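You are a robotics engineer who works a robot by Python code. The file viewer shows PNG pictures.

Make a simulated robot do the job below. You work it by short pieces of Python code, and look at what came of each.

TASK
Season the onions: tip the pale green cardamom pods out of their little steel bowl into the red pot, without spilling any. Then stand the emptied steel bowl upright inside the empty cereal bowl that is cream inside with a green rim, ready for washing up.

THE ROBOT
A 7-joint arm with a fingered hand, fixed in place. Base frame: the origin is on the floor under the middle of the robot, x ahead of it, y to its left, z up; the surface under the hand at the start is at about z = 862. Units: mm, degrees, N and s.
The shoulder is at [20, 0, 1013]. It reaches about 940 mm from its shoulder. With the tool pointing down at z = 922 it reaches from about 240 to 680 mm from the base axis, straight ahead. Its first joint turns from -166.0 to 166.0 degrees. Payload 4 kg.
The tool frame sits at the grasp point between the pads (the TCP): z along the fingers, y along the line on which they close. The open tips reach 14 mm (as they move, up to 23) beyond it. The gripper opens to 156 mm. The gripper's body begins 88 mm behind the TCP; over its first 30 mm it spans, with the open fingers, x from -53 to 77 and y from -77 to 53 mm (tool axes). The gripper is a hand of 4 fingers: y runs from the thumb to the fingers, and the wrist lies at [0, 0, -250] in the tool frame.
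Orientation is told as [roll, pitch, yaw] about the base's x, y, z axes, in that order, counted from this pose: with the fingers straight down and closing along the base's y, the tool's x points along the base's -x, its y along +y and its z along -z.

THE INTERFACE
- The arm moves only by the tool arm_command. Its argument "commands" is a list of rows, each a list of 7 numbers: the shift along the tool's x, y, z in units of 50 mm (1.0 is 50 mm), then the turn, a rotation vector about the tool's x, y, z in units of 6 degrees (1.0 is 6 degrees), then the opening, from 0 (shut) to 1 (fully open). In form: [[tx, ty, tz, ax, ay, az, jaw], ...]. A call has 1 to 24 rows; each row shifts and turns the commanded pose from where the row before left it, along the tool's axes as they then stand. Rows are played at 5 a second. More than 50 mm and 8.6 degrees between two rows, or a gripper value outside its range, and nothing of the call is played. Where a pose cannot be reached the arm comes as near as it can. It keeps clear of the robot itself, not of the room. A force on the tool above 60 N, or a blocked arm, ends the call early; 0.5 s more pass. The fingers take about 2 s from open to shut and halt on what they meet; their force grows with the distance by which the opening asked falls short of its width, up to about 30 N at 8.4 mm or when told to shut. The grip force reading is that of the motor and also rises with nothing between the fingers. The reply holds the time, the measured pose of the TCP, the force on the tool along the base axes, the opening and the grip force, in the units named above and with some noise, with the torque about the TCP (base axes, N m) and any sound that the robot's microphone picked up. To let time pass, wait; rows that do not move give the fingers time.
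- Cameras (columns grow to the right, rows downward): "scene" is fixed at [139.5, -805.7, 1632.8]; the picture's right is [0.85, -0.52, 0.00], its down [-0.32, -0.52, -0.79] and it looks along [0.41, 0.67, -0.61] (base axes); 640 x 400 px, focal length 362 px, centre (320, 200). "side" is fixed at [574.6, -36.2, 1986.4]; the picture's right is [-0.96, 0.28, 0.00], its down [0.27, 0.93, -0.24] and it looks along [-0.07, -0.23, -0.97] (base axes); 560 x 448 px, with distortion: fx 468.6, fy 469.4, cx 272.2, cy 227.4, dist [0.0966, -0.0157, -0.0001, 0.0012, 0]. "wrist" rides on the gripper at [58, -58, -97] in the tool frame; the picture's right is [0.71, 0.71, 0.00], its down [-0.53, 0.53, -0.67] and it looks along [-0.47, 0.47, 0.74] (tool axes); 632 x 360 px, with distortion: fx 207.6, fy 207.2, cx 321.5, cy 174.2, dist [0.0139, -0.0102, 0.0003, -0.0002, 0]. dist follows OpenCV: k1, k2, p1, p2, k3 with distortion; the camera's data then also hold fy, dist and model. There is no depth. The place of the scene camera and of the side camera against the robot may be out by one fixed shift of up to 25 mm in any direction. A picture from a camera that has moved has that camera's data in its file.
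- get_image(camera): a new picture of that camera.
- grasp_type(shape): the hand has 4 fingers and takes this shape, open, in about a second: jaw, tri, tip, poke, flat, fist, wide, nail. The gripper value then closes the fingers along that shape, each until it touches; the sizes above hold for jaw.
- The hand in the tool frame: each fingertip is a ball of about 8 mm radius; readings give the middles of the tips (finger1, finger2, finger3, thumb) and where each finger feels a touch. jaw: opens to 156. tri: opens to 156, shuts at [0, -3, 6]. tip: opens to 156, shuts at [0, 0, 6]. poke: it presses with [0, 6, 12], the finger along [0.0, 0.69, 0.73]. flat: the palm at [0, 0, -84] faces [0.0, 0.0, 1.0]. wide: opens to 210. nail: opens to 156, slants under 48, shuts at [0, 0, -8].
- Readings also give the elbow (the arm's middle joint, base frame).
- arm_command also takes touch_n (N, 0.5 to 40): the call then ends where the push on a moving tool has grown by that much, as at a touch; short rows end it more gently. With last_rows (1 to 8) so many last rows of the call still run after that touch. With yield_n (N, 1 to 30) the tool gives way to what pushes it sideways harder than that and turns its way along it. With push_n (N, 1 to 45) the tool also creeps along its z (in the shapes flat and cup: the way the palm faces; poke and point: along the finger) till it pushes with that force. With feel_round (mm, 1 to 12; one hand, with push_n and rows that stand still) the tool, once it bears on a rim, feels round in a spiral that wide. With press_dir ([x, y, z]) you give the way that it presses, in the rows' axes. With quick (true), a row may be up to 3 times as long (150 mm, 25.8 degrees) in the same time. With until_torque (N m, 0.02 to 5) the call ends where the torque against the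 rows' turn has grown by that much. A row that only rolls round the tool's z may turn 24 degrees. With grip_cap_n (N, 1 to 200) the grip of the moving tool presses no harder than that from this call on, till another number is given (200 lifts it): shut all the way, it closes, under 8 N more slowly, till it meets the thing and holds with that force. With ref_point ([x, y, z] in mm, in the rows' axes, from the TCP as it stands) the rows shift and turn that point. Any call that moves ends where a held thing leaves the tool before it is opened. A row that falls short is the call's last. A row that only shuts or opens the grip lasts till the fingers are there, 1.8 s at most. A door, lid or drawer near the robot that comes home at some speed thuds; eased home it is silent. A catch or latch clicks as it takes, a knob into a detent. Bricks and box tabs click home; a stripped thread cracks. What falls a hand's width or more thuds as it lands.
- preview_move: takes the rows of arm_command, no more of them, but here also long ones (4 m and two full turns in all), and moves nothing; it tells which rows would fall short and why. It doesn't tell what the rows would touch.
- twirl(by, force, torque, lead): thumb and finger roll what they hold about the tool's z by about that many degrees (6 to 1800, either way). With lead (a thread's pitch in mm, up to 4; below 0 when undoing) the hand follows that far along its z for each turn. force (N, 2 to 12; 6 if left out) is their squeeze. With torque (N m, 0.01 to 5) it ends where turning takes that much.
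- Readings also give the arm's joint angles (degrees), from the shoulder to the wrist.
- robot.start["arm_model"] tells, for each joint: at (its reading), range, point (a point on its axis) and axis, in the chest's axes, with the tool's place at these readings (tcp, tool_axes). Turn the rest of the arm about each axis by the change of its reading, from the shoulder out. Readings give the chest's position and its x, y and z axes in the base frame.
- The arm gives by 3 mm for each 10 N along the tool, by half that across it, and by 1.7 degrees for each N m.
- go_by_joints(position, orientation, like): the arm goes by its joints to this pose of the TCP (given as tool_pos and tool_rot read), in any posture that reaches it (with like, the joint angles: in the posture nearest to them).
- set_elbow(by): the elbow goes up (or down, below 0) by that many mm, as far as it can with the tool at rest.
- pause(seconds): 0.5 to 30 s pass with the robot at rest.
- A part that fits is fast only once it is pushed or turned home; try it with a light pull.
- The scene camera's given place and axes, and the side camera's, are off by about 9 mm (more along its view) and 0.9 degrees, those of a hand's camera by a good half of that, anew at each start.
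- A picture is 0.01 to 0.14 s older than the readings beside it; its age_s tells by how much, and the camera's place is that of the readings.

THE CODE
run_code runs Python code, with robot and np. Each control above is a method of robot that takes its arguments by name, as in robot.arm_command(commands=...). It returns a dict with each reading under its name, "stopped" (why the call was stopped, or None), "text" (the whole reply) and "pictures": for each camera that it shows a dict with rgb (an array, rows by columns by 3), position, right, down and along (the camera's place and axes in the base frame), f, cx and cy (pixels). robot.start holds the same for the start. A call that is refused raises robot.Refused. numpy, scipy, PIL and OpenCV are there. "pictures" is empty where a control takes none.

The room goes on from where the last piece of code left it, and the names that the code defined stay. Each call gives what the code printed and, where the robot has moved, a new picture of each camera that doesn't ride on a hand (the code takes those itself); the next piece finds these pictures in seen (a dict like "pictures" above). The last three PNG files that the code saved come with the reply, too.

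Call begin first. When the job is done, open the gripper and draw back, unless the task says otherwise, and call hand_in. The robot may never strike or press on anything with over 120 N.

Request:
begin()

```text
The code runs in /workdir/runs/start0.
time: 0.0
tool_pos: [529.3, -50.1, 1093.7]
tool_rot: [0.0, 0.0, 0.0]
wrist_force: [0.6, 0.3, 0.1]
ft_torque: [0.0, 0.0, 0.05]
grip_width: 155.6
gripper_force: 0.0
shape: jaw
fingertips: [[86.2, -0.5, 5.6], [-0.3, 86.0, 5.8], [-86.0, 0.2, 5.4], [0.4, -85.9, 6.5]]
joint angles: [46.5, 32.7, 66.4, 69.6, 150.2, -95.2, 103.1]
elbow: [176.5, -111.4, 1279.0]
chest position: [-0.2, -0.6, 1013.2]
chest axes: [[1.0, 0.0, 0.0], [0.0, 1.0, 0.0], [0.0, 0.0, 1.0]]
at 0 s; pictures: scene, side
```

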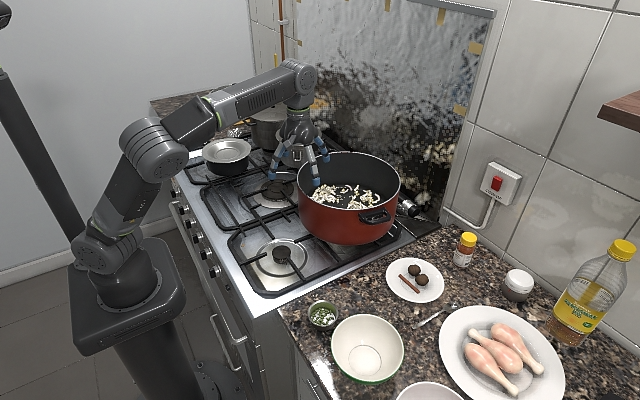

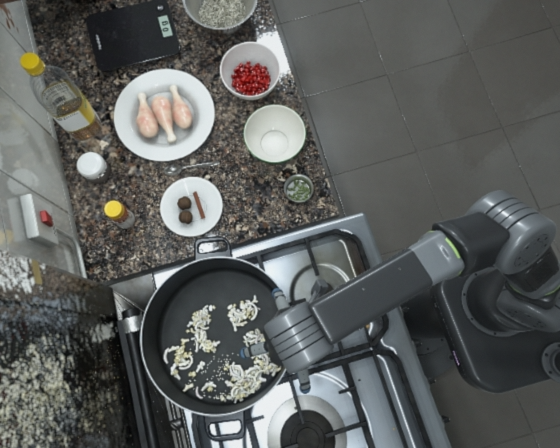

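```python
from PIL import Image
import cv2
s=robot.start
print(s.keys())
print(s['arm_model'])
for k,p in s['pictures'].items():
    print(k,{a:b for a,b in p.items() if a!='rgb'})
def crop(p,box,sc,name):
    im=Image.fromarray(p['rgb']).crop(box)
    im=im.resize((int(im.width*sc),int(im.height*sc)),Image.BICUBIC)
    im.save(name)
crop(s['pictures']['scene'],(270,250,470,400),5,'a.png')
crop(s['pictures']['side'],(200,80,380,240),6,'b.png')
r=robot.get_image(camera='wrist')
w=r['pictures']['wrist']
print({a:b for a,b in w.items() if a!='rgb'})
crop(w,(0,0,632,360),2,'c.png')
```

```text
dict_keys(['stopped', 'text', 'time', 'tool_pos', 'tool_rot', 'wrist_force', 'ft_torque', 'grip_width', 'gripper_force', 'shape', 'fingertips', 'joint angles', 'elbow', 'chest position', 'chest axes', 'pictures', 'arm_model'])
{'at': [46.53, 32.66, 66.42, 69.59, 150.22, -95.24, 103.07], 'range': [[-164.0, 164.0], [-84.0, 118.0], [-147.0, 147.0], [2.0, 147.0], [-164.0, 164.0], [-115.0, 55.0], [-172.0, 172.0]], 'point': [[20.0, 0.0, -164.7], [20.0, 0.0, 0.0], [56.3, -38.3, 82.2], [174.4, -113.2, 266.1], [288.8, -105.6, 309.0], [529.1, -49.8, 331.6], [529.1, -49.8, 261.6]], 'axis': [[0.0, 0.0, -1.0], [0.7257, 0.688, 0.0], [0.3713, -0.3917, 0.8418], [-0.2404, 0.8352, 0.4946], [0.97, 0.2252, 0.0913], [0.2262, -0.9741, -0.0001], [0.0, 0.0, -1.0]], 'slides': [False, False, False, False, False, False, False], 'tcp': [529.1, -49.8, 81.2], 'tool_axes': [[-1.0, 0.0, 0.0], [0.0, 1.0, 0.0], [0.0, 0.0, -1.0]]}
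scene {'position': array([ 139.5, -805.7, 1632.8]), 'right': array([ 0.8519, -0.5238,  0.    ]), 'down': array([-0.3216, -0.5231, -0.7892]), 'along': array([ 0.4134,  0.6723, -0.6141]), 'f': 362.3, 'cx': 320.0, 'cy': 200.0, 'age_s': 0.087}
wrist {'position': array([ 471.2, -107.7, 1190.8]), 'right': array([-0.7063,  0.7079, -0.    ]), 'down': array([0.5266, 0.5256, 0.6681]), 'along': array([ 0.473 ,  0.4719, -0.744 ]), 'f': 207.6, 'cx': 321.5, 'cy': 174.2, 'fy': 207.2, 'dist': array([ 0.0139, -0.0102,  0.0003, -0.0002,  0.    ]), 'model': 'radial', 'age_s': 0.087}
side {'position': array([ 574.6,  -36.2, 1986.4]), 'right': array([-0.96  ,  0.2801,  0.    ]), 'down': array([ 0.2722,  0.933 , -0.2355]), 'along': array([-0.066 , -0.2261, -0.9719]), 'f': 468.6, 'cx': 272.2, 'cy': 227.4, 'fy': 469.4, 'dist': array([ 0.0966, -0.0157, -0.0001,  0.0012,  0.    ]), 'model': 'radial', 'age_s': 0.093}
{'position': array([ 471.2, -107.7, 1190.8]), 'right': array([-0.7063,  0.7079, -0.    ]), 'down': array([0.5266, 0.5256, 0.6681]), 'along': array([ 0.473 ,  0.4719, -0.744 ]), 'f': 207.6, 'cx': 321.5, 'cy': 174.2, 'fy': 207.2, 'dist': array([ 0.0139, -0.0102,  0.0003, -0.0002,  0.    ]), 'model': 'radial', 'age_s': 0.087}
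at 0 s; pictures: a.png, b.png, c.png
```

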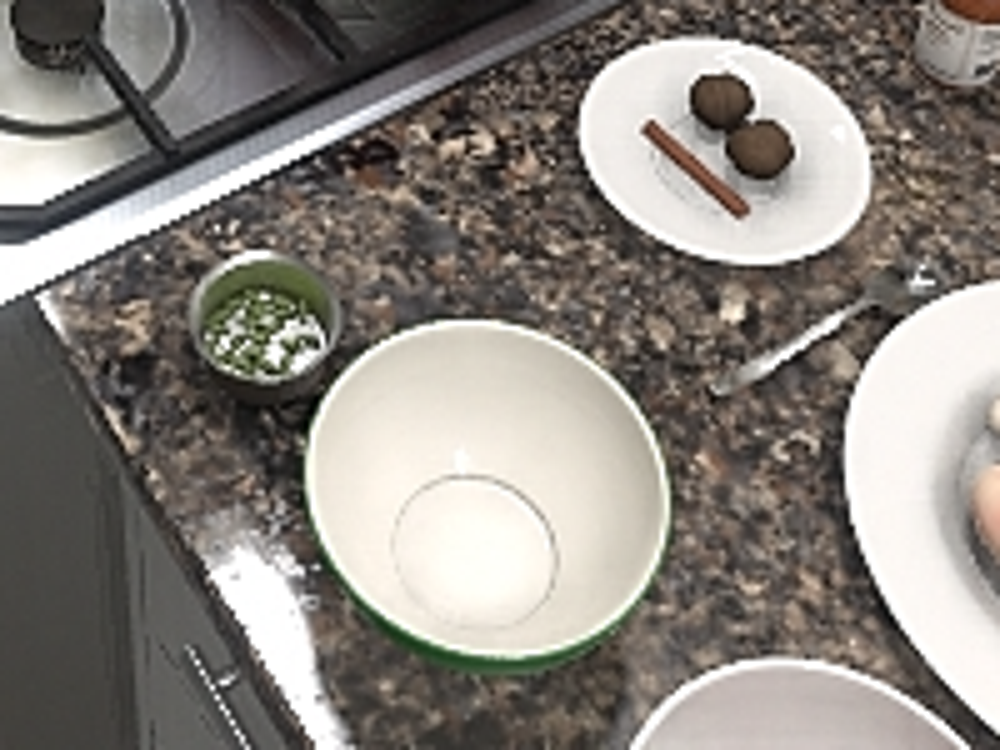

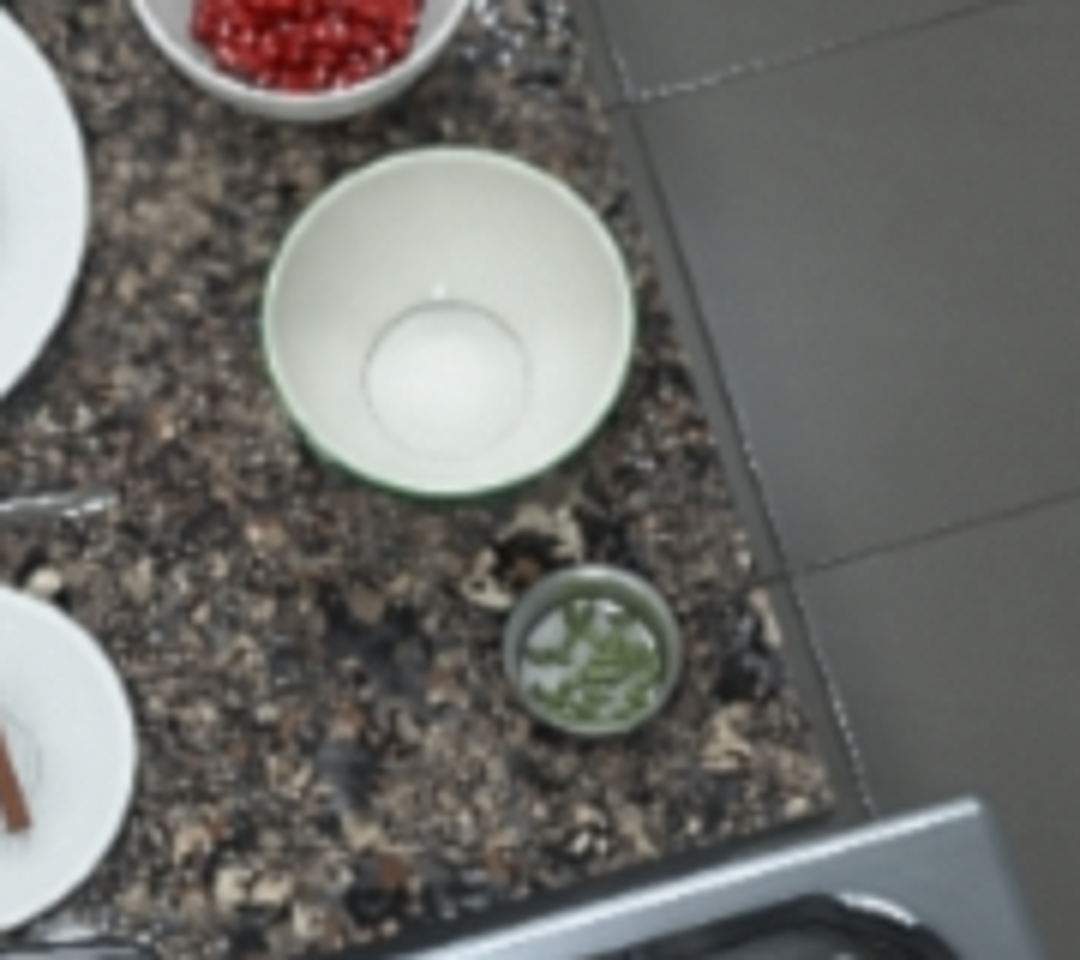

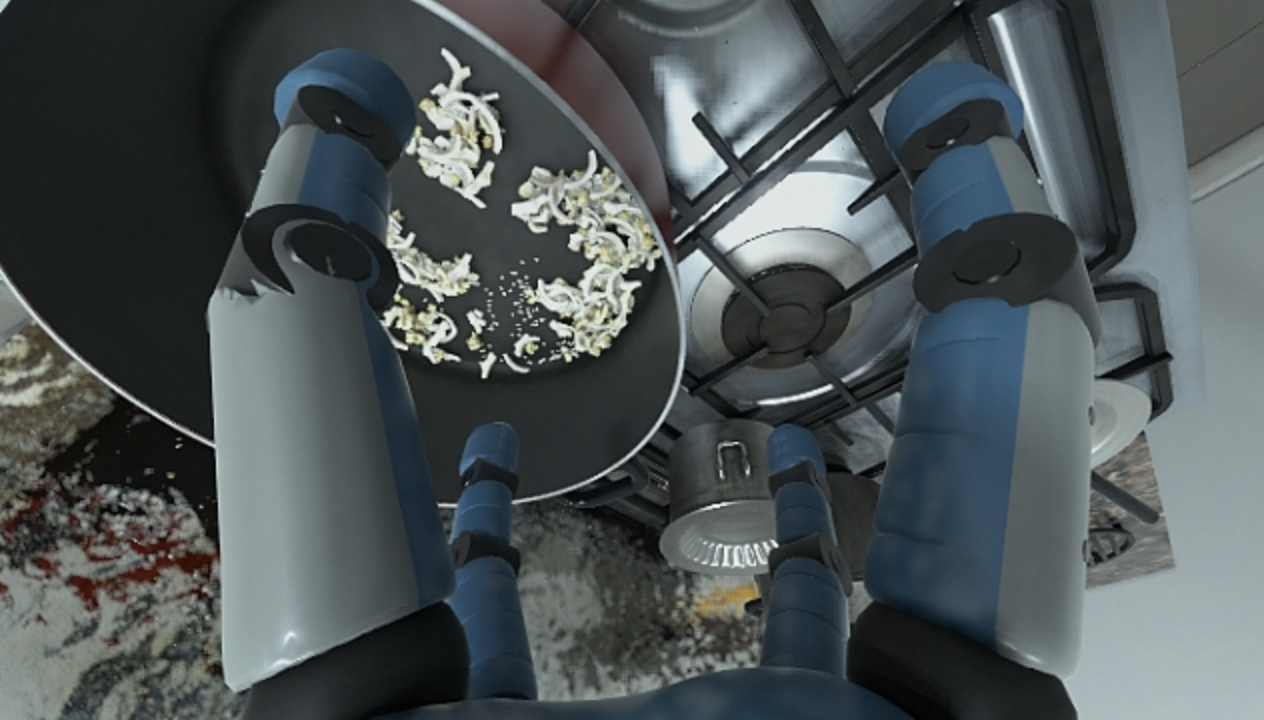

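```python
from scipy.spatial.transform import Rotation as Rot
from scipy.optimize import least_squares
np.set_printoptions(precision=1,suppress=True,linewidth=160)
def K(p): return np.array([[p['f'],0,p['cx']],[0,p.get('fy',p['f']),p['cy']],[0,0,1.]])
def D(p): return np.array(p.get('dist',np.zeros(5)),float)
def Rc(p): return np.array([p['right'],p['down'],p['along']])
def ray(p,uv):
    uv=np.array(uv,float).reshape(-1,1,2)
    n=cv2.undistortPoints(uv,K(p),D(p)).reshape(-1,2)
    d=np.c_[n,np.ones(len(n))]@Rc(p)
    return d/np.linalg.norm(d,axis=1)[:,None]
def onz(p,uv,z):
    d=ray(p,uv); t=(z-p['position'][2])/d[:,2]
    return p['position']+d*t[:,None]
def proj(p,P):
    P=np.array(P,float).reshape(-1,3)
    c=(P-p['position'])@Rc(p).T
    return cv2.projectPoints(c,np.zeros(3),np.zeros(3),K(p),D(p))[0].reshape(-1,2)
def tri(ps,uvs):
    A=np.zeros((3,3));b=np.zeros(3)
    for p,uv in zip(ps,uvs):
        d=ray(p,uv)[0];M=np.eye(3)-np.outer(d,d);A+=M;b+=M@p['position']
    X=np.linalg.solve(A,b)
    return X,[np.round(proj(p,X)[0]-uv,1) for p,uv in zip(ps,uvs)]
sc=s['pictures']['scene'];sd=s['pictures']['side']
def A(x,y): return (270+x/5-.5,250+y/5-.5)
def B(x,y): return (200+x/6-.5,80+y/6-.5)
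print('steel rim',tri([sc,sd],[A(266,318),B(593,650)]))
print('cream rim',tri([sc,sd],[A(488,488),B(449,320)]))
print('cream bottom',tri([sc,sd],[A(474,552),B(446,381)]))
print('spoon end',tri([sc,sd],[A(716,388),B(115,501)]))
print('counter corner',tri([sc,sd],[A(38,295),B(833,805)]))
print('pot rim',tri([sc,sd],[(348,181),(216,336)]))
for z in (862,880,900):
    print(z,onz(sd,[B(504,650),B(683,650),B(593,565),B(593,736)],z))
print(onz(sd,[B(263,320),B(636,320),B(449,147),B(449,495)],920))
crop(s['pictures']['scene'],(180,50,460,300),4,'a.png')
crop(s['pictures']['side'],(100,200,400,448),4,'b.png')
```

```text
steel rim (array([ 412.7, -369.6,  891.7]), [array([-0.9,  0. ]), array([-0.8, -0.2])])
cream rim (array([ 433.8, -509.2,  928.5]), [array([-1.2,  0.1]), array([-1. , -0.4])])
cream bottom (array([ 434.5, -507. ,  873.1]), [array([-0.7,  0. ]), array([-0.6, -0.2])])
spoon end (array([ 584.1, -498.5,  864.5]), [array([-1.2,  0.1]), array([-1. , -0.4])])
counter corner (array([ 333.2, -284.9,  867. ]), [array([-0.5, -0. ]), array([-0.5, -0.1])])
pot rim (array([ 682.8,  -80.4, 1003.4]), [array([-0.7,  0.1]), array([-1. , -0.3])])
862 [[ 442.3 -388.1  862. ]
 [ 370.3 -367.   862. ]
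 [ 395.5 -413.5  862. ]
 [ 417.4 -341.7  862. ]]
880 [[ 444.4 -382.4  880. ]
 [ 373.5 -361.7  880. ]
 [ 398.4 -407.5  880. ]
 [ 419.9 -336.8  880. ]]
900 [[ 446.7 -376.2  900. ]
 [ 377.2 -355.8  900. ]
 [ 401.5 -400.8  900. ]
 [ 422.7 -331.4  900. ]]
[[ 503.5 -532.7  920. ]
 [ 357.3 -489.9  920. ]
 [ 409.  -585.   920. ]
 [ 451.7 -438.8  920. ]]
at 0 s; pictures: a.png, b.png
```

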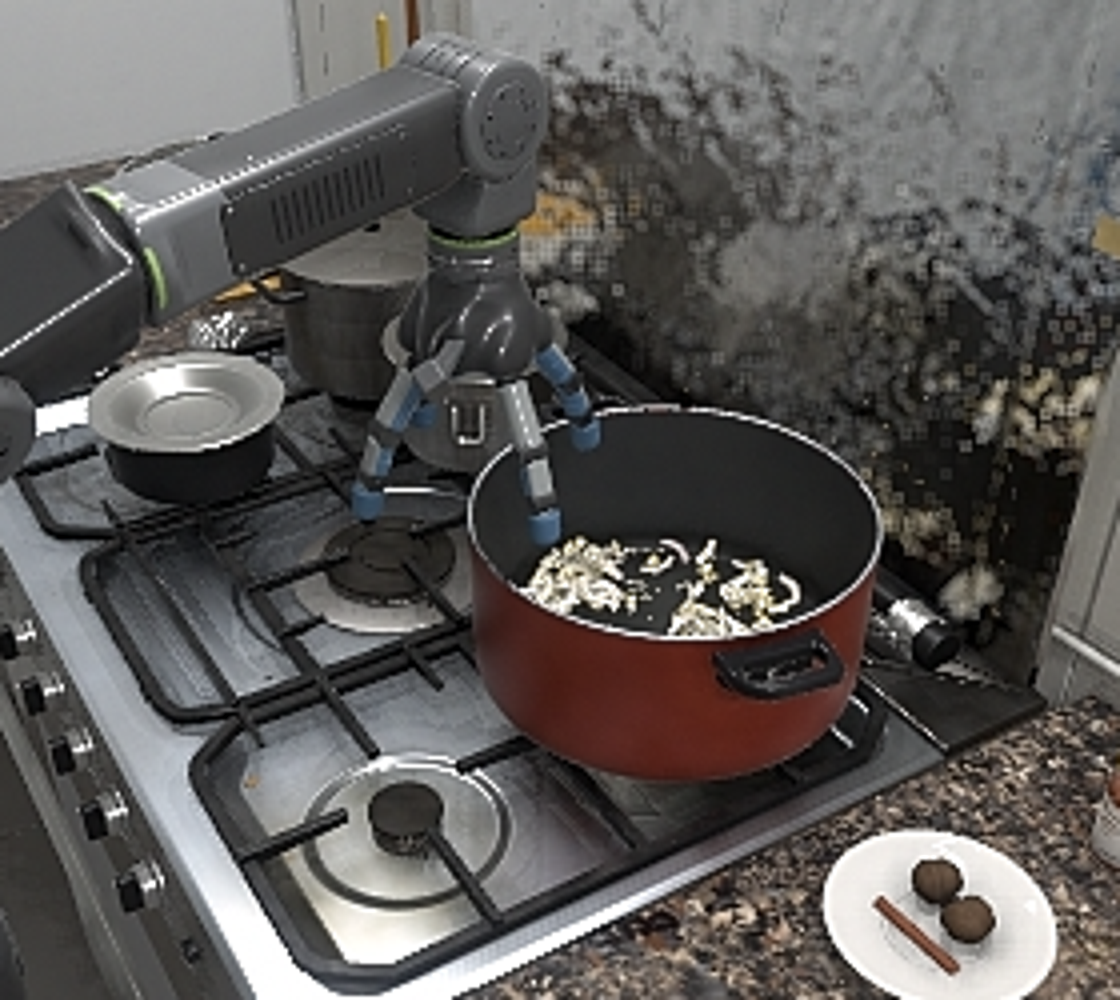

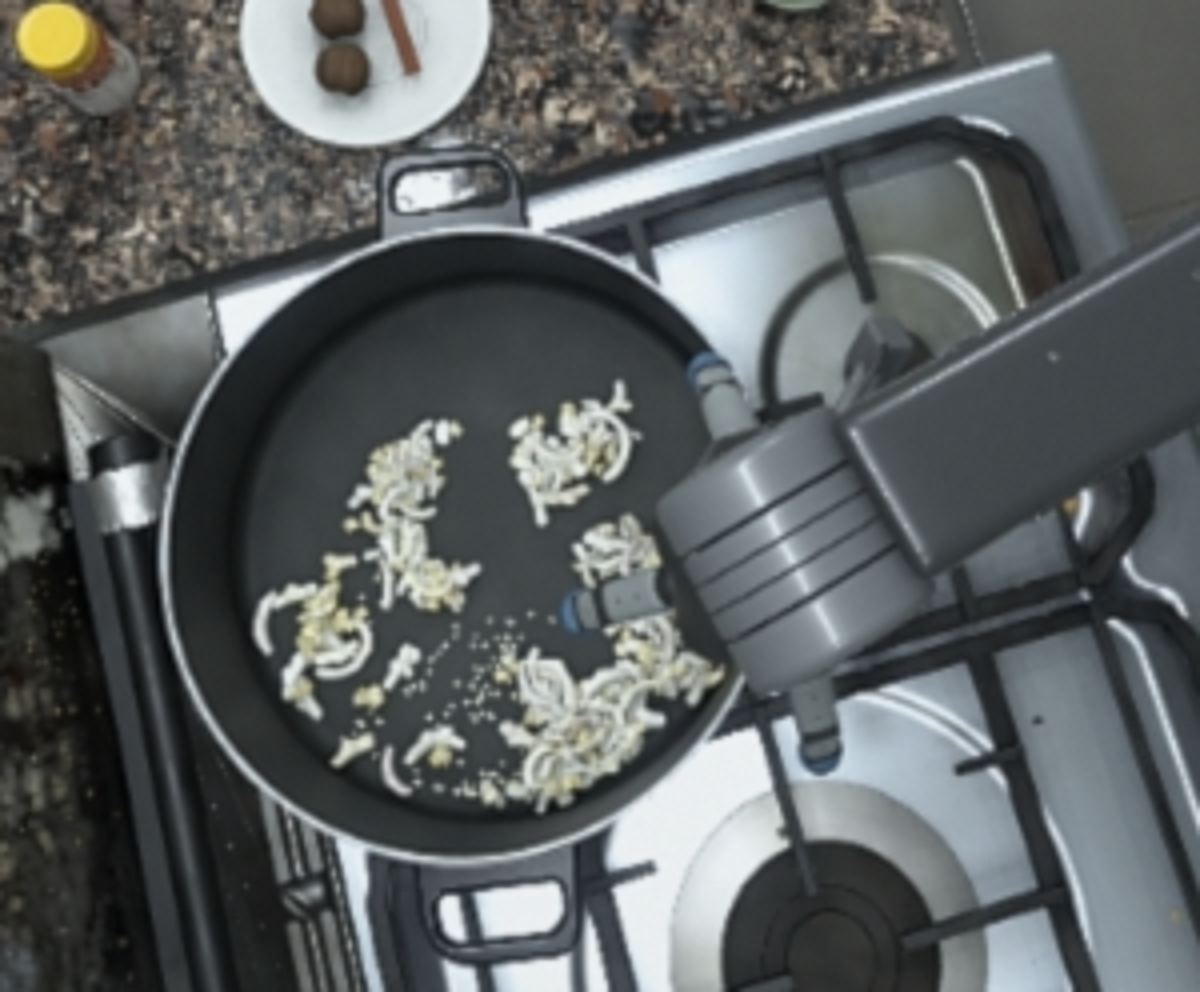

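```python
def A(x,y): return (180+x/4-.5,50+y/4-.5)
def B(x,y): return (100+x/4-.5,200+y/4-.5)
tips=np.array([[443,-50,1088],[529,36,1088],[615,-50,1088],[529,-136,1088]])
print((proj(sc,tips)+.5-[180,50])*4)
print((proj(sd,tips)+.5-[100,200])*4)
print(tri([sc,sd],[A(585,436),B(578,612)]),tri([sc,sd],[A(545,531),B(706,370)]),tri([sc,sd],[A(425,415),B(820,757)]))
def fitcircle(obs,x0):
    def res(x):
        out=[]
        for p,uv in obs:
            P=onz(p,uv,x[2]); out+=list(np.linalg.norm(P[:,:2]-x[:2],axis=1)-x[3])
        return out
    r=least_squares(res,x0); return r.x,np.round(r.fun,1)
pa=[A(*q) for q in [(470,520),(520,440),(650,407),(780,430),(882,520),(830,605),(680,638),(560,612)]]
pb=[B(*q) for q in [(163,540),(220,370),(450,229),(640,280),(730,700),(480,861),(280,800),(200,690)]]
print(fitcircle([(sc,pa),(sd,pb)],[680,-80,1000,150]))
w0=w
pw=np.array([(430,4),(560,105),(640,215),(684,340),(650,435),(560,492),(200,440),(80,360),(3,275)])/2-.5
print(fitcircle([(sc,pa),(sd,pb),(w0,pw)],[680,-80,1000,150]))
```

```text
[[356.5 507.8]
 [413.1 416.9]
 [574.9 437.1]
 [532.9 532.1]]
[[951.7 459. ]
 [831.9 699.3]
 [598.9 564.8]
 [723.9 333.5]]
(array([ 632.1,  -33.5, 1074.7]), [array([-0.6,  0. ]), array([-0.9, -0.3])]) (array([ 543.3, -123.8, 1076.3]), [array([-0.7,  0. ]), array([-0.9, -0.3])]) (array([ 544.5,   57.3, 1074.2]), [array([-1.3, -0. ]), array([-2.1, -0.5])])
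(array([ 676.4,  -86.8, 1024.3,  150.8]), array([-1.6,  0.4,  0.3, -2. ,  5. ,  2.8, -0.4, -3.3, -1.2, -1.4,  0.2, -0.3,  3.1,  2.1,  0.1, -3.9]))
(array([ 671.1,  -96. , 1034.9,  151.9]), array([ -3.1,  -5.2,  -8.3, -10.7,  -0.1,   1.8,   1. ,  -1.8,  -2. ,  -8.3, -12.9, -12.3,   5.1,   9.7,   6.8,   0.1,   8.6,   6.3,   2.1,   1.6,  -2.1,
        -3.5,   7.3,   9.1,  10.6]))
at 0 s; pictures: none, as the robot has not moved
```

```python
R0=np.diag([-1.,1,-1])
def RfromE(e): return Rot.from_euler('xyz',e,degrees=True).as_matrix()@R0
def EfromR(R): return Rot.from_matrix(R@R0.T).as_euler('xyz',degrees=True)
def RV(v): return Rot.from_rotvec(np.radians(v)).as_matrix()
class St: pass
st=St(); st.r=s; st.jaw=1.0
def upd(r,show=True):
    st.r=r; st.p=np.array(r['tool_pos'],float); st.R=RfromE(r['tool_rot'])
    if show:
        print('t',r['time'],'pos',r['tool_pos'],'rot',r['tool_rot'],'F',r['wrist_force'],'T',r['ft_torque'],'w',r['grip_width'],'gf',r['gripper_force'],'stop',r['stopped'])
        print('   q',r['joint angles'],'elbow',r['elbow'], {k:v for k,v in r.items() if k not in s.keys()})
    return r
upd(s)
def rows_path(p0,Ra,poses,jaw,step=30,astep=5):
    rows=[]
    for (p1,Rb) in poses:
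        p1=np.array(p1,float)
        rv=Rot.from_matrix(Ra.T@Rb).as_rotvec()
        n=max(1,int(np.ceil(max(np.linalg.norm(p1-p0)/step,np.degrees(np.linalg.norm(rv))/astep)-1e-6)))
        for i in range(n):
            Ri=Ra@Rot.from_rotvec(rv*i/n).as_matrix()
            rows.append(list(Ri.T@(p1-p0)/n/50)+list(np.degrees(rv)/n/6)+[jaw])
        p0,Ra=p1,Rb
    return [[float(x) for x in r] for r in rows]
def play(rows,show=True,**kw):
    for i in range(0,len(rows),24):
        r=robot.arm_command(commands=rows[i:i+24],**kw)
        upd(r,show)
        if r['stopped']: print(r['text']); break
    return r
def move(p,R=None,jaw=None,step=30,astep=5,show=True,**kw):
    if R is None: R=st.R
    if jaw is not None: st.jaw=jaw
    return play(rows_path(st.p,st.R,[(p,R)],st.jaw,step,astep),show,**kw)
def prev(poses,step=400,astep=90):
    r=robot.preview_move(commands=rows_path(st.p,st.R,poses,st.jaw,step,astep)); print(r['text']); return r
def snap(cam='wrist',name=None,scale=2,box=None):
    r=robot.get_image(camera=cam); p=r['pictures'][cam]
    if name: crop(p,box or (0,0,p['rgb'].shape[1],p['rgb'].shape[0]),scale,name)
    return p
prev([([529,-50,1130],R0),([400,-386,1130],R0),([400,-386,1020],R0)])
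```

```text
t 0.0 pos [529.3, -50.1, 1093.7] rot [0.0, 0.0, 0.0] F [0.6, 0.3, 0.1] T [0.0, 0.0, 0.05] w 155.6 gf 0.0 stop None
   q [46.5, 32.7, 66.4, 69.6, 150.2, -95.2, 103.1] elbow [176.5, -111.4, 1279.0] {}
every row is in reach
fingertips at the last pose, as now bent (base frame): [[314.0, -386.0, 1015.0], [400.0, -300.0, 1015.0], [486.0, -386.0, 1015.0], [400.0, -472.0, 1015.0]]
at 0 s; pictures: scene, side
```

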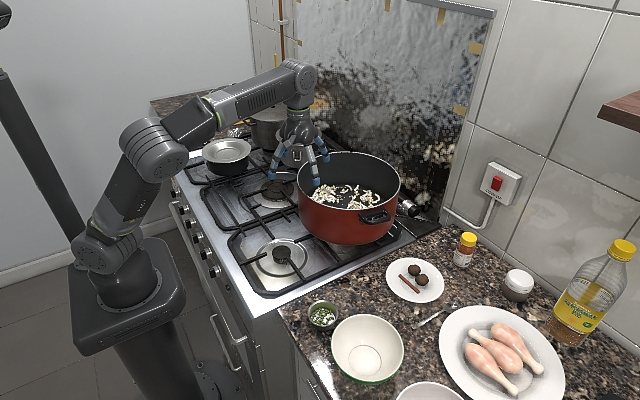

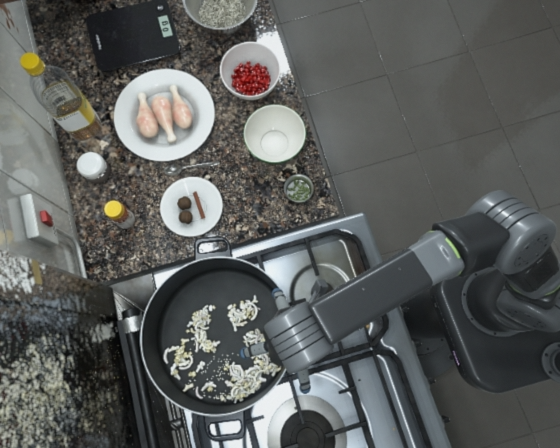

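```python
move([510,-70,1125],R0); move([400,-386,1125],R0); move([380,-400,1020],R0)
views=[]
views.append((snap('wrist','c.png'),st.p.copy(),st.R.copy()))
print(st.r['text'])
```

```text
t 0.9 pos [508.9, -68.5, 1125.7] rot [0.0, -0.1, 0.0] F [0.2, 0.0, 0.5] T [0.02, -0.01, 0.0] w 155.6 gf 0.1 stop None
   q [50.9, 29.5, 67.9, 68.4, 152.5, -98.4, 99.8] elbow [156.0, -112.2, 1286.9] {"joints allow a turn about the tool's z of": [80.0, -290.0]}
t 3.8 pos [401.6, -386.9, 1125.8] rot [0.1, -0.1, 0.0] F [-0.4, 0.4, 1.3] T [-0.02, -0.02, 0.0] w 155.6 gf 0.0 stop None
   q [76.0, 40.3, 66.1, 52.0, 142.3, -105.2, 62.3] elbow [107.7, -206.9, 1252.8] {"joints allow a turn about the tool's z of": [120.0, -240.0]}
t 5.0 pos [377.8, -400.9, 1019.6] rot [0.0, 0.0, 0.0] F [0.3, 0.1, 0.5] T [-0.02, 0.0, 0.01] w 155.6 gf 0.2 stop None
   q [89.0, 40.9, 68.3, 74.2, 142.6, -88.5, 64.5] elbow [59.8, -222.6, 1252.5] {"joints allow a turn about the tool's z of": [120.0, -250.0]}
time: 5.0
tool_pos: [377.8, -400.9, 1019.6]
tool_rot: [0.0, 0.0, 0.0]
wrist_force: [0.3, 0.1, 0.5]
ft_torque: [-0.02, 0.0, 0.01]
grip_width: 155.6
gripper_force: 0.2
shape: jaw
fingertips: [[86.2, -0.5, 5.6], [-0.3, 86.0, 5.8], [-86.0, 0.2, 5.4], [0.4, -85.9, 6.5]]
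joint angles: [89.0, 40.9, 68.3, 74.2, 142.6, -88.5, 64.5]
elbow: [59.8, -222.6, 1252.5]
joints allow a turn about the tool's z of: [120.0, -250.0]
chest position: [-0.2, -0.6, 1013.2]
chest axes: [[1.0, 0.0, 0.0], [0.0, 1.0, 0.0], [0.0, 0.0, 1.0]]
at 5 s; pictures: scene, side, c.png
```

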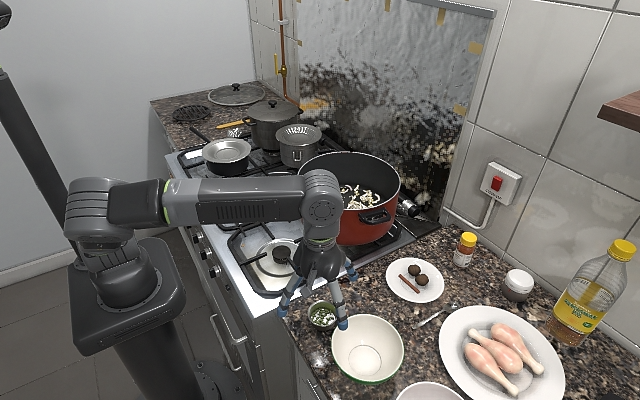

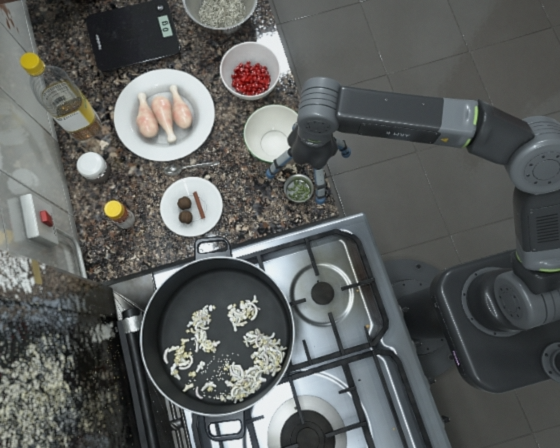

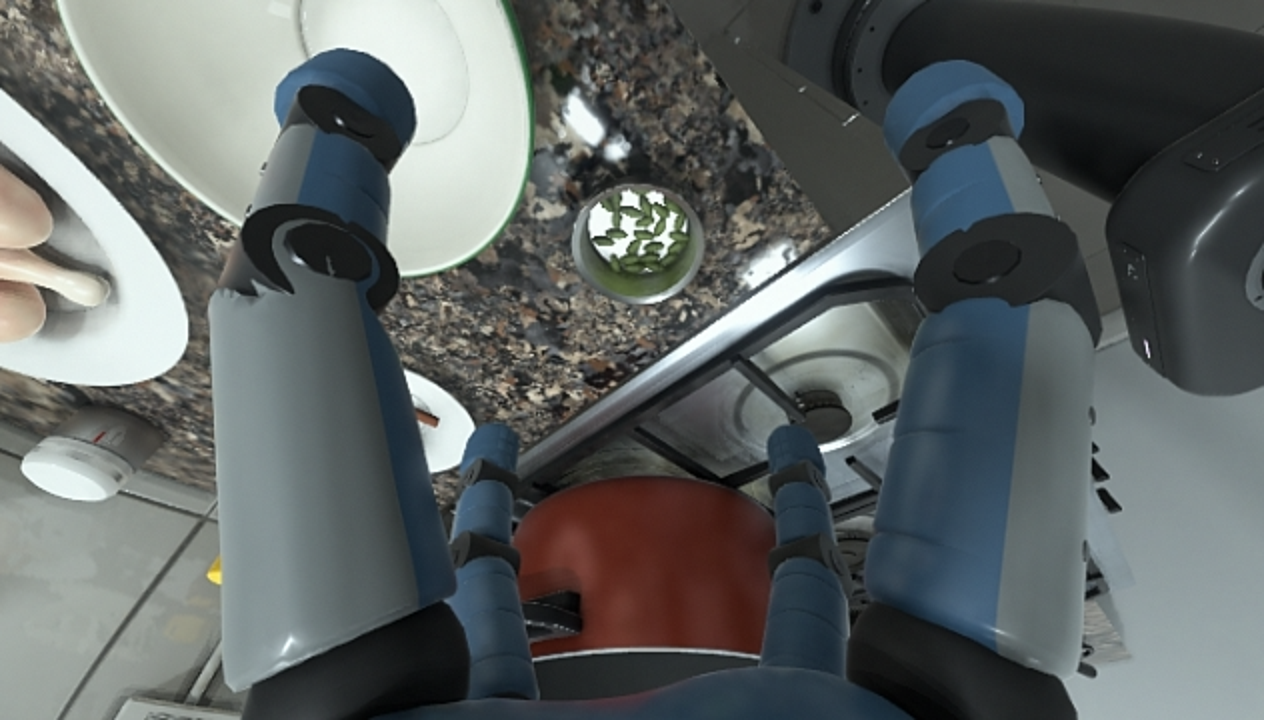

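```python
ims=[];ims2=[]
for shp in ['tri','tip','nail','jaw']:
    r=robot.grasp_type(shape=shp); upd(r,False)
    print(shp,1.0,r['grip_width'],r['fingertips'])
    for j in (0.6,0.42):
        r=robot.arm_command(commands=[[0,0,0,0,0,0,j]]*2); upd(r,False)
        print(shp,j,r['grip_width'],r['fingertips'])
    ims.append(snap('wrist')['rgb'])
    ims2.append(np.array(Image.fromarray(snap('scene')['rgb']).crop((255,220,385,350)).resize((520,520),Image.BICUBIC)))
st.jaw=0.42
Image.fromarray(np.vstack([np.hstack(ims[:2]),np.hstack(ims[2:])])).save('a.png')
Image.fromarray(np.vstack([np.hstack(ims2[:2]),np.hstack(ims2[2:])])).save('b.png')
upd(r)
```

```text
tri 1.0 155.6 [[86.2, -0.5, 5.6], [-0.3, 86.0, 5.8], [-86.0, 0.2, 5.4], [0.4, -85.9, 6.5]]
tri 0.6 93.2 [[54.8, -0.2, 6.2], [-0.1, 54.6, 5.9], [-54.8, 1.0, 5.6], [-0.1, -54.5, 6.0]]
tri 0.42 66.1 [[40.8, -0.3, 5.9], [-0.6, 40.4, 5.6], [-40.0, -0.4, 6.2], [0.0, -41.6, 5.5]]
tip 1.0 148.9 [[109.6, -0.4, -6.9], [0.5, 84.4, 7.2], [-108.7, 0.4, -7.1], [0.0, -85.2, 7.4]]
tip 0.6 94.2 [[110.7, 0.3, -7.6], [-0.2, 55.0, 6.4], [-110.2, -1.0, -8.0], [0.1, -54.8, 6.5]]
tip 0.42 65.3 [[111.6, 0.1, -8.7], [-0.4, 40.1, 5.8], [-110.2, -1.0, -8.0], [0.4, -40.6, 5.5]]
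nail 1.0 147.6 [[113.8, 0.1, -11.3], [-0.2, 85.4, 5.5], [-113.8, 0.6, -10.6], [0.0, -83.6, 6.9]]
nail 0.6 94.2 [[115.3, -0.2, -11.6], [0.0, 54.8, 5.9], [-115.1, -0.3, -12.1], [0.1, -55.0, 7.5]]
nail 0.42 66.5 [[114.8, -0.5, -10.2], [-0.2, 36.7, 2.2], [-113.1, -0.1, -9.5], [-0.2, -37.9, 2.8]]
jaw 1.0 152.7 [[87.5, 0.9, 5.4], [0.3, 84.7, 6.6], [-87.2, 0.0, 5.9], [-0.3, -85.9, 6.3]]
jaw 0.6 92.9 [[54.2, 0.1, 5.7], [0.2, 54.6, 5.7], [-54.5, 0.3, 6.4], [0.8, -55.4, 6.1]]
jaw 0.42 64.3 [[39.6, 0.4, 6.2], [0.0, 40.8, 6.2], [-40.1, 0.0, 6.2], [-0.3, -39.9, 6.8]]
t 23.2 pos [378.2, -401.0, 1019.4] rot [0.0, 0.0, 0.0] F [-0.2, -0.2, 0.8] T [-0.01, 0.0, -0.01] w 64.3 gf 0.0 stop None
   q [88.9, 40.9, 68.2, 74.2, 142.5, -88.4, 64.5] elbow [59.4, -222.8, 1248.1] {'mean force': [-0.01, -0.21, 0.11], "joints allow a turn about the tool's z of": [120.0, -250.0]}
at 23 s; pictures: scene, side, a.png, b.png
```

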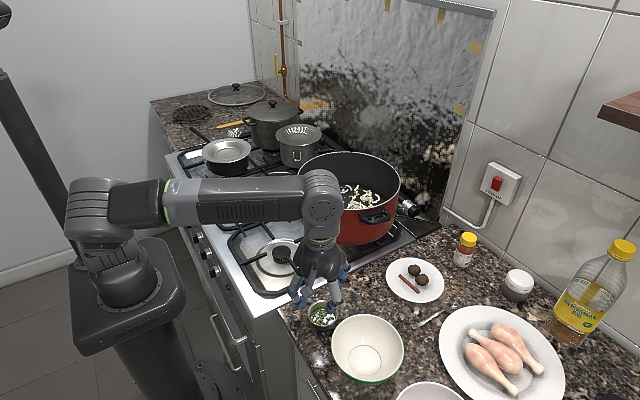

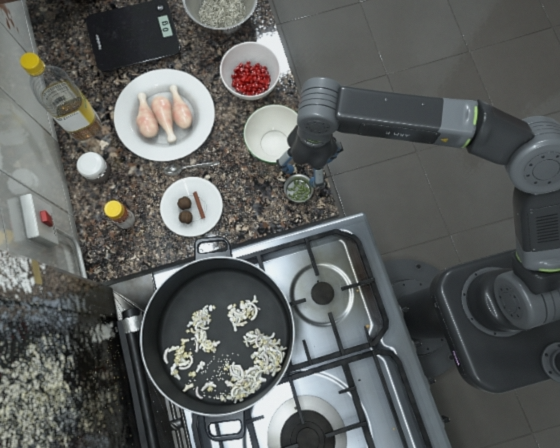

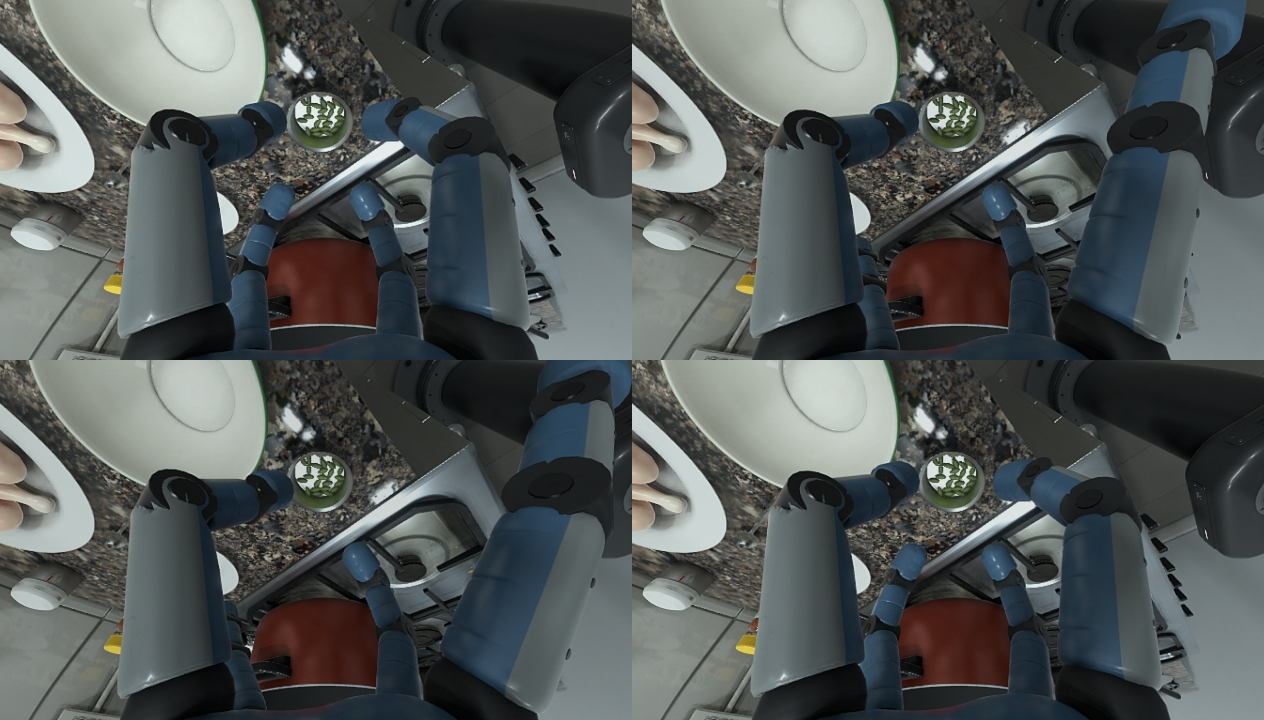

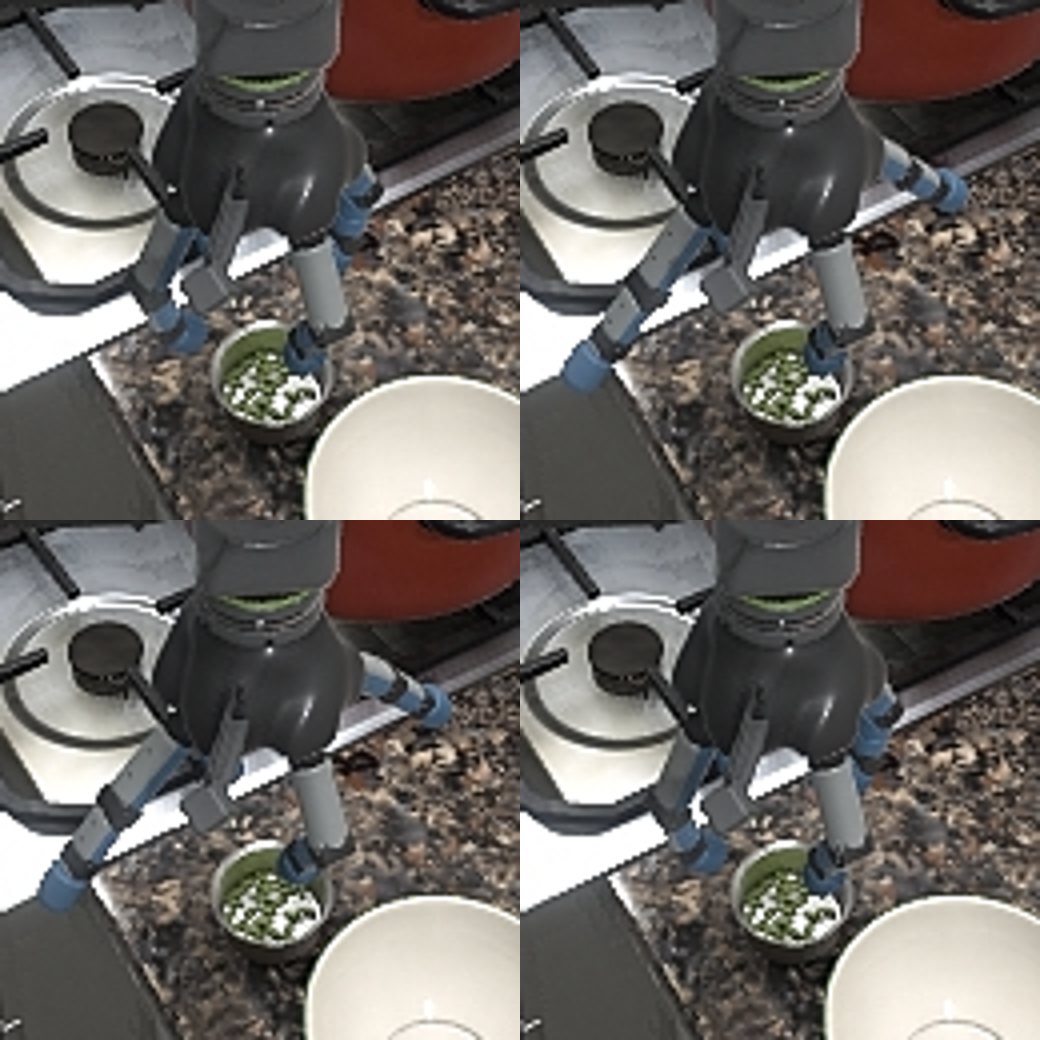

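```python
move([400,-386,975],R0,jaw=0.7)
views.append((snap('wrist'),st.p.copy(),st.R.copy()))
move([300,-486,990],R0)
views.append((snap('wrist'),st.p.copy(),st.R.copy()))
move([400,-440,1000],RfromE([0,0,-90]),astep=8)
views.append((snap('wrist'),st.p.copy(),st.R.copy()))
move([300,-300,1000],RfromE([0,0,-90]),astep=8)
views.append((snap('wrist'),st.p.copy(),st.R.copy()))
Image.fromarray(np.vstack([np.hstack([v[0]['rgb'] for v in views[1:3]]),np.hstack([v[0]['rgb'] for v in views[3:5]])])).save('a.png')
```

```text
t 24.2 pos [402.0, -384.9, 972.7] rot [0.0, 0.1, 0.0] F [-0.6, -0.3, -0.1] T [0.01, 0.02, -0.01] w 106.5 gf 0.1 stop None
   q [86.1, 43.0, 66.1, 78.6, 141.0, -82.8, 68.6] elbow [67.7, -228.0, 1242.9] {"joints allow a turn about the tool's z of": [110.0, -250.0]}
t 25.8 pos [297.4, -488.1, 991.8] rot [0.0, 0.0, 0.0] F [-0.4, 0.3, -0.6] T [-0.02, -0.03, -0.02] w 107.3 gf 0.0 stop None
   q [97.1, 45.4, 65.7, 70.7, 139.5, -87.4, 52.3] elbow [26.9, -247.1, 1230.6] {"joints allow a turn about the tool's z of": [130.0, -230.0]}
t 28.7 pos [401.6, -438.2, 1001.3] rot [0.0, 0.2, -89.9] F [0.0, 0.2, -0.6] T [-0.03, -0.02, 0.01] w 107.3 gf 0.0 stop None
   q [75.1, 42.1, 48.4, 62.5, 149.9, -87.1, 146.4] elbow [107.9, -220.3, 1239.2] {"joints allow a turn about the tool's z of": [30.0, -330.0]}
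t 30.5 pos [299.1, -299.8, 998.0] rot [0.0, -0.3, -90.0] F [0.0, 0.3, -0.6] T [0.0, 0.01, 0.0] w 107.3 gf 0.1 stop None
   q [121.2, 14.6, 83.1, 106.8, 164.6, -71.9, 146.5] elbow [8.2, -94.2, 1328.3] {"joints allow a turn about the tool's z of": [20.0, -360.0]}
at 31 s; pictures: scene, side, a.png
```

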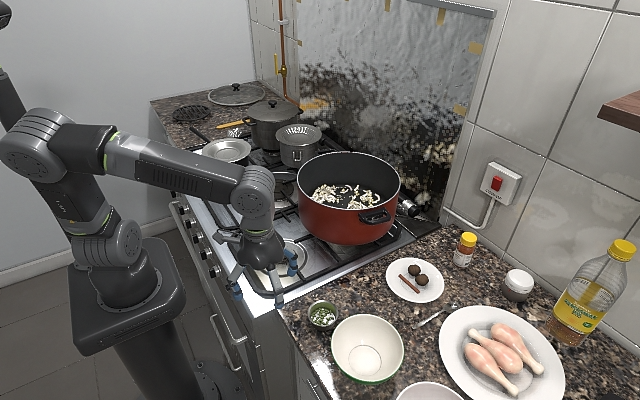

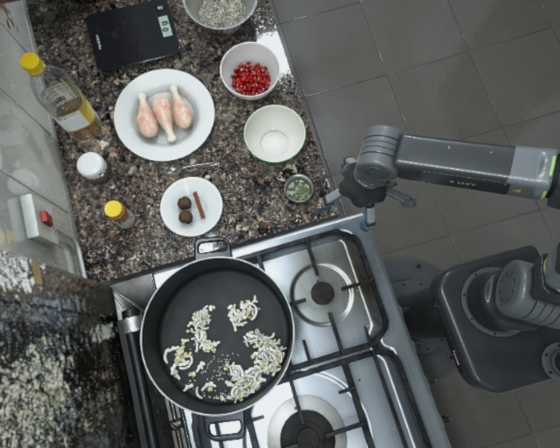

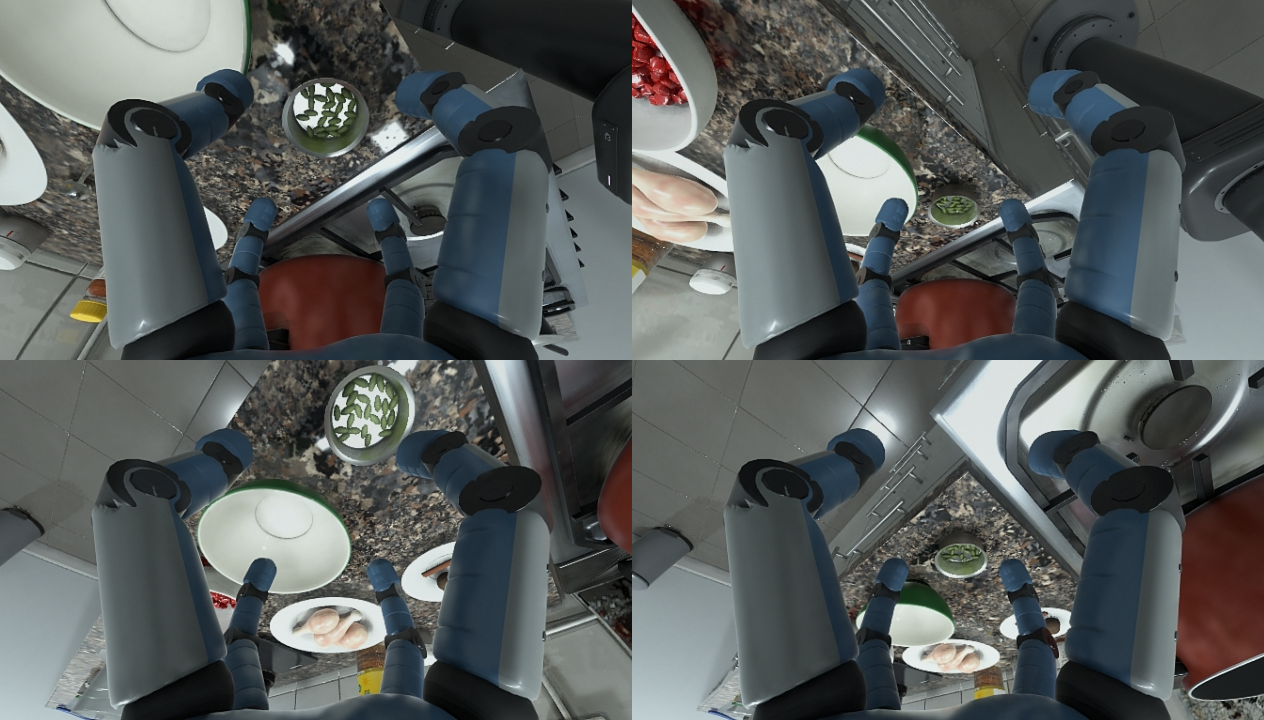

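```python
tiles=[];boxes=[]
for v in views:
    c=proj(v[0],[400,-386,890])[0]
    x0,y0=int(c[0]-55),int(max(0,c[1]-55)); boxes.append((x0,y0))
    tiles.append(np.array(Image.fromarray(v[0]['rgb']).crop((x0,y0,x0+110,y0+110)).resize((550,550),Image.BICUBIC)))
tiles.append(np.zeros_like(tiles[0]))
im=np.vstack([np.hstack(tiles[:3]),np.hstack(tiles[3:])])
im=(255*(im/255.)**0.7).astype(np.uint8)
Image.fromarray(im).save('a.png'); print(boxes)
r=robot.pause(seconds=0.5); upd(r)
```

```text
[(261, 58), (266, 53), (266, 143), (307, 0), (274, 135)]
t 31.0 pos [299.1, -300.1, 998.2] rot [-0.1, -0.2, -90.0] F [0.5, 0.9, 0.0] T [-0.02, 0.03, -0.03] w 107.3 gf 0.2 stop None
   q [120.9, 14.7, 82.8, 106.7, 164.5, -72.1, 146.5] elbow [7.3, -92.4, 1324.6] {'mean force': [-0.19, -0.14, -0.51]}
at 31 s; pictures: scene, side, a.png
```

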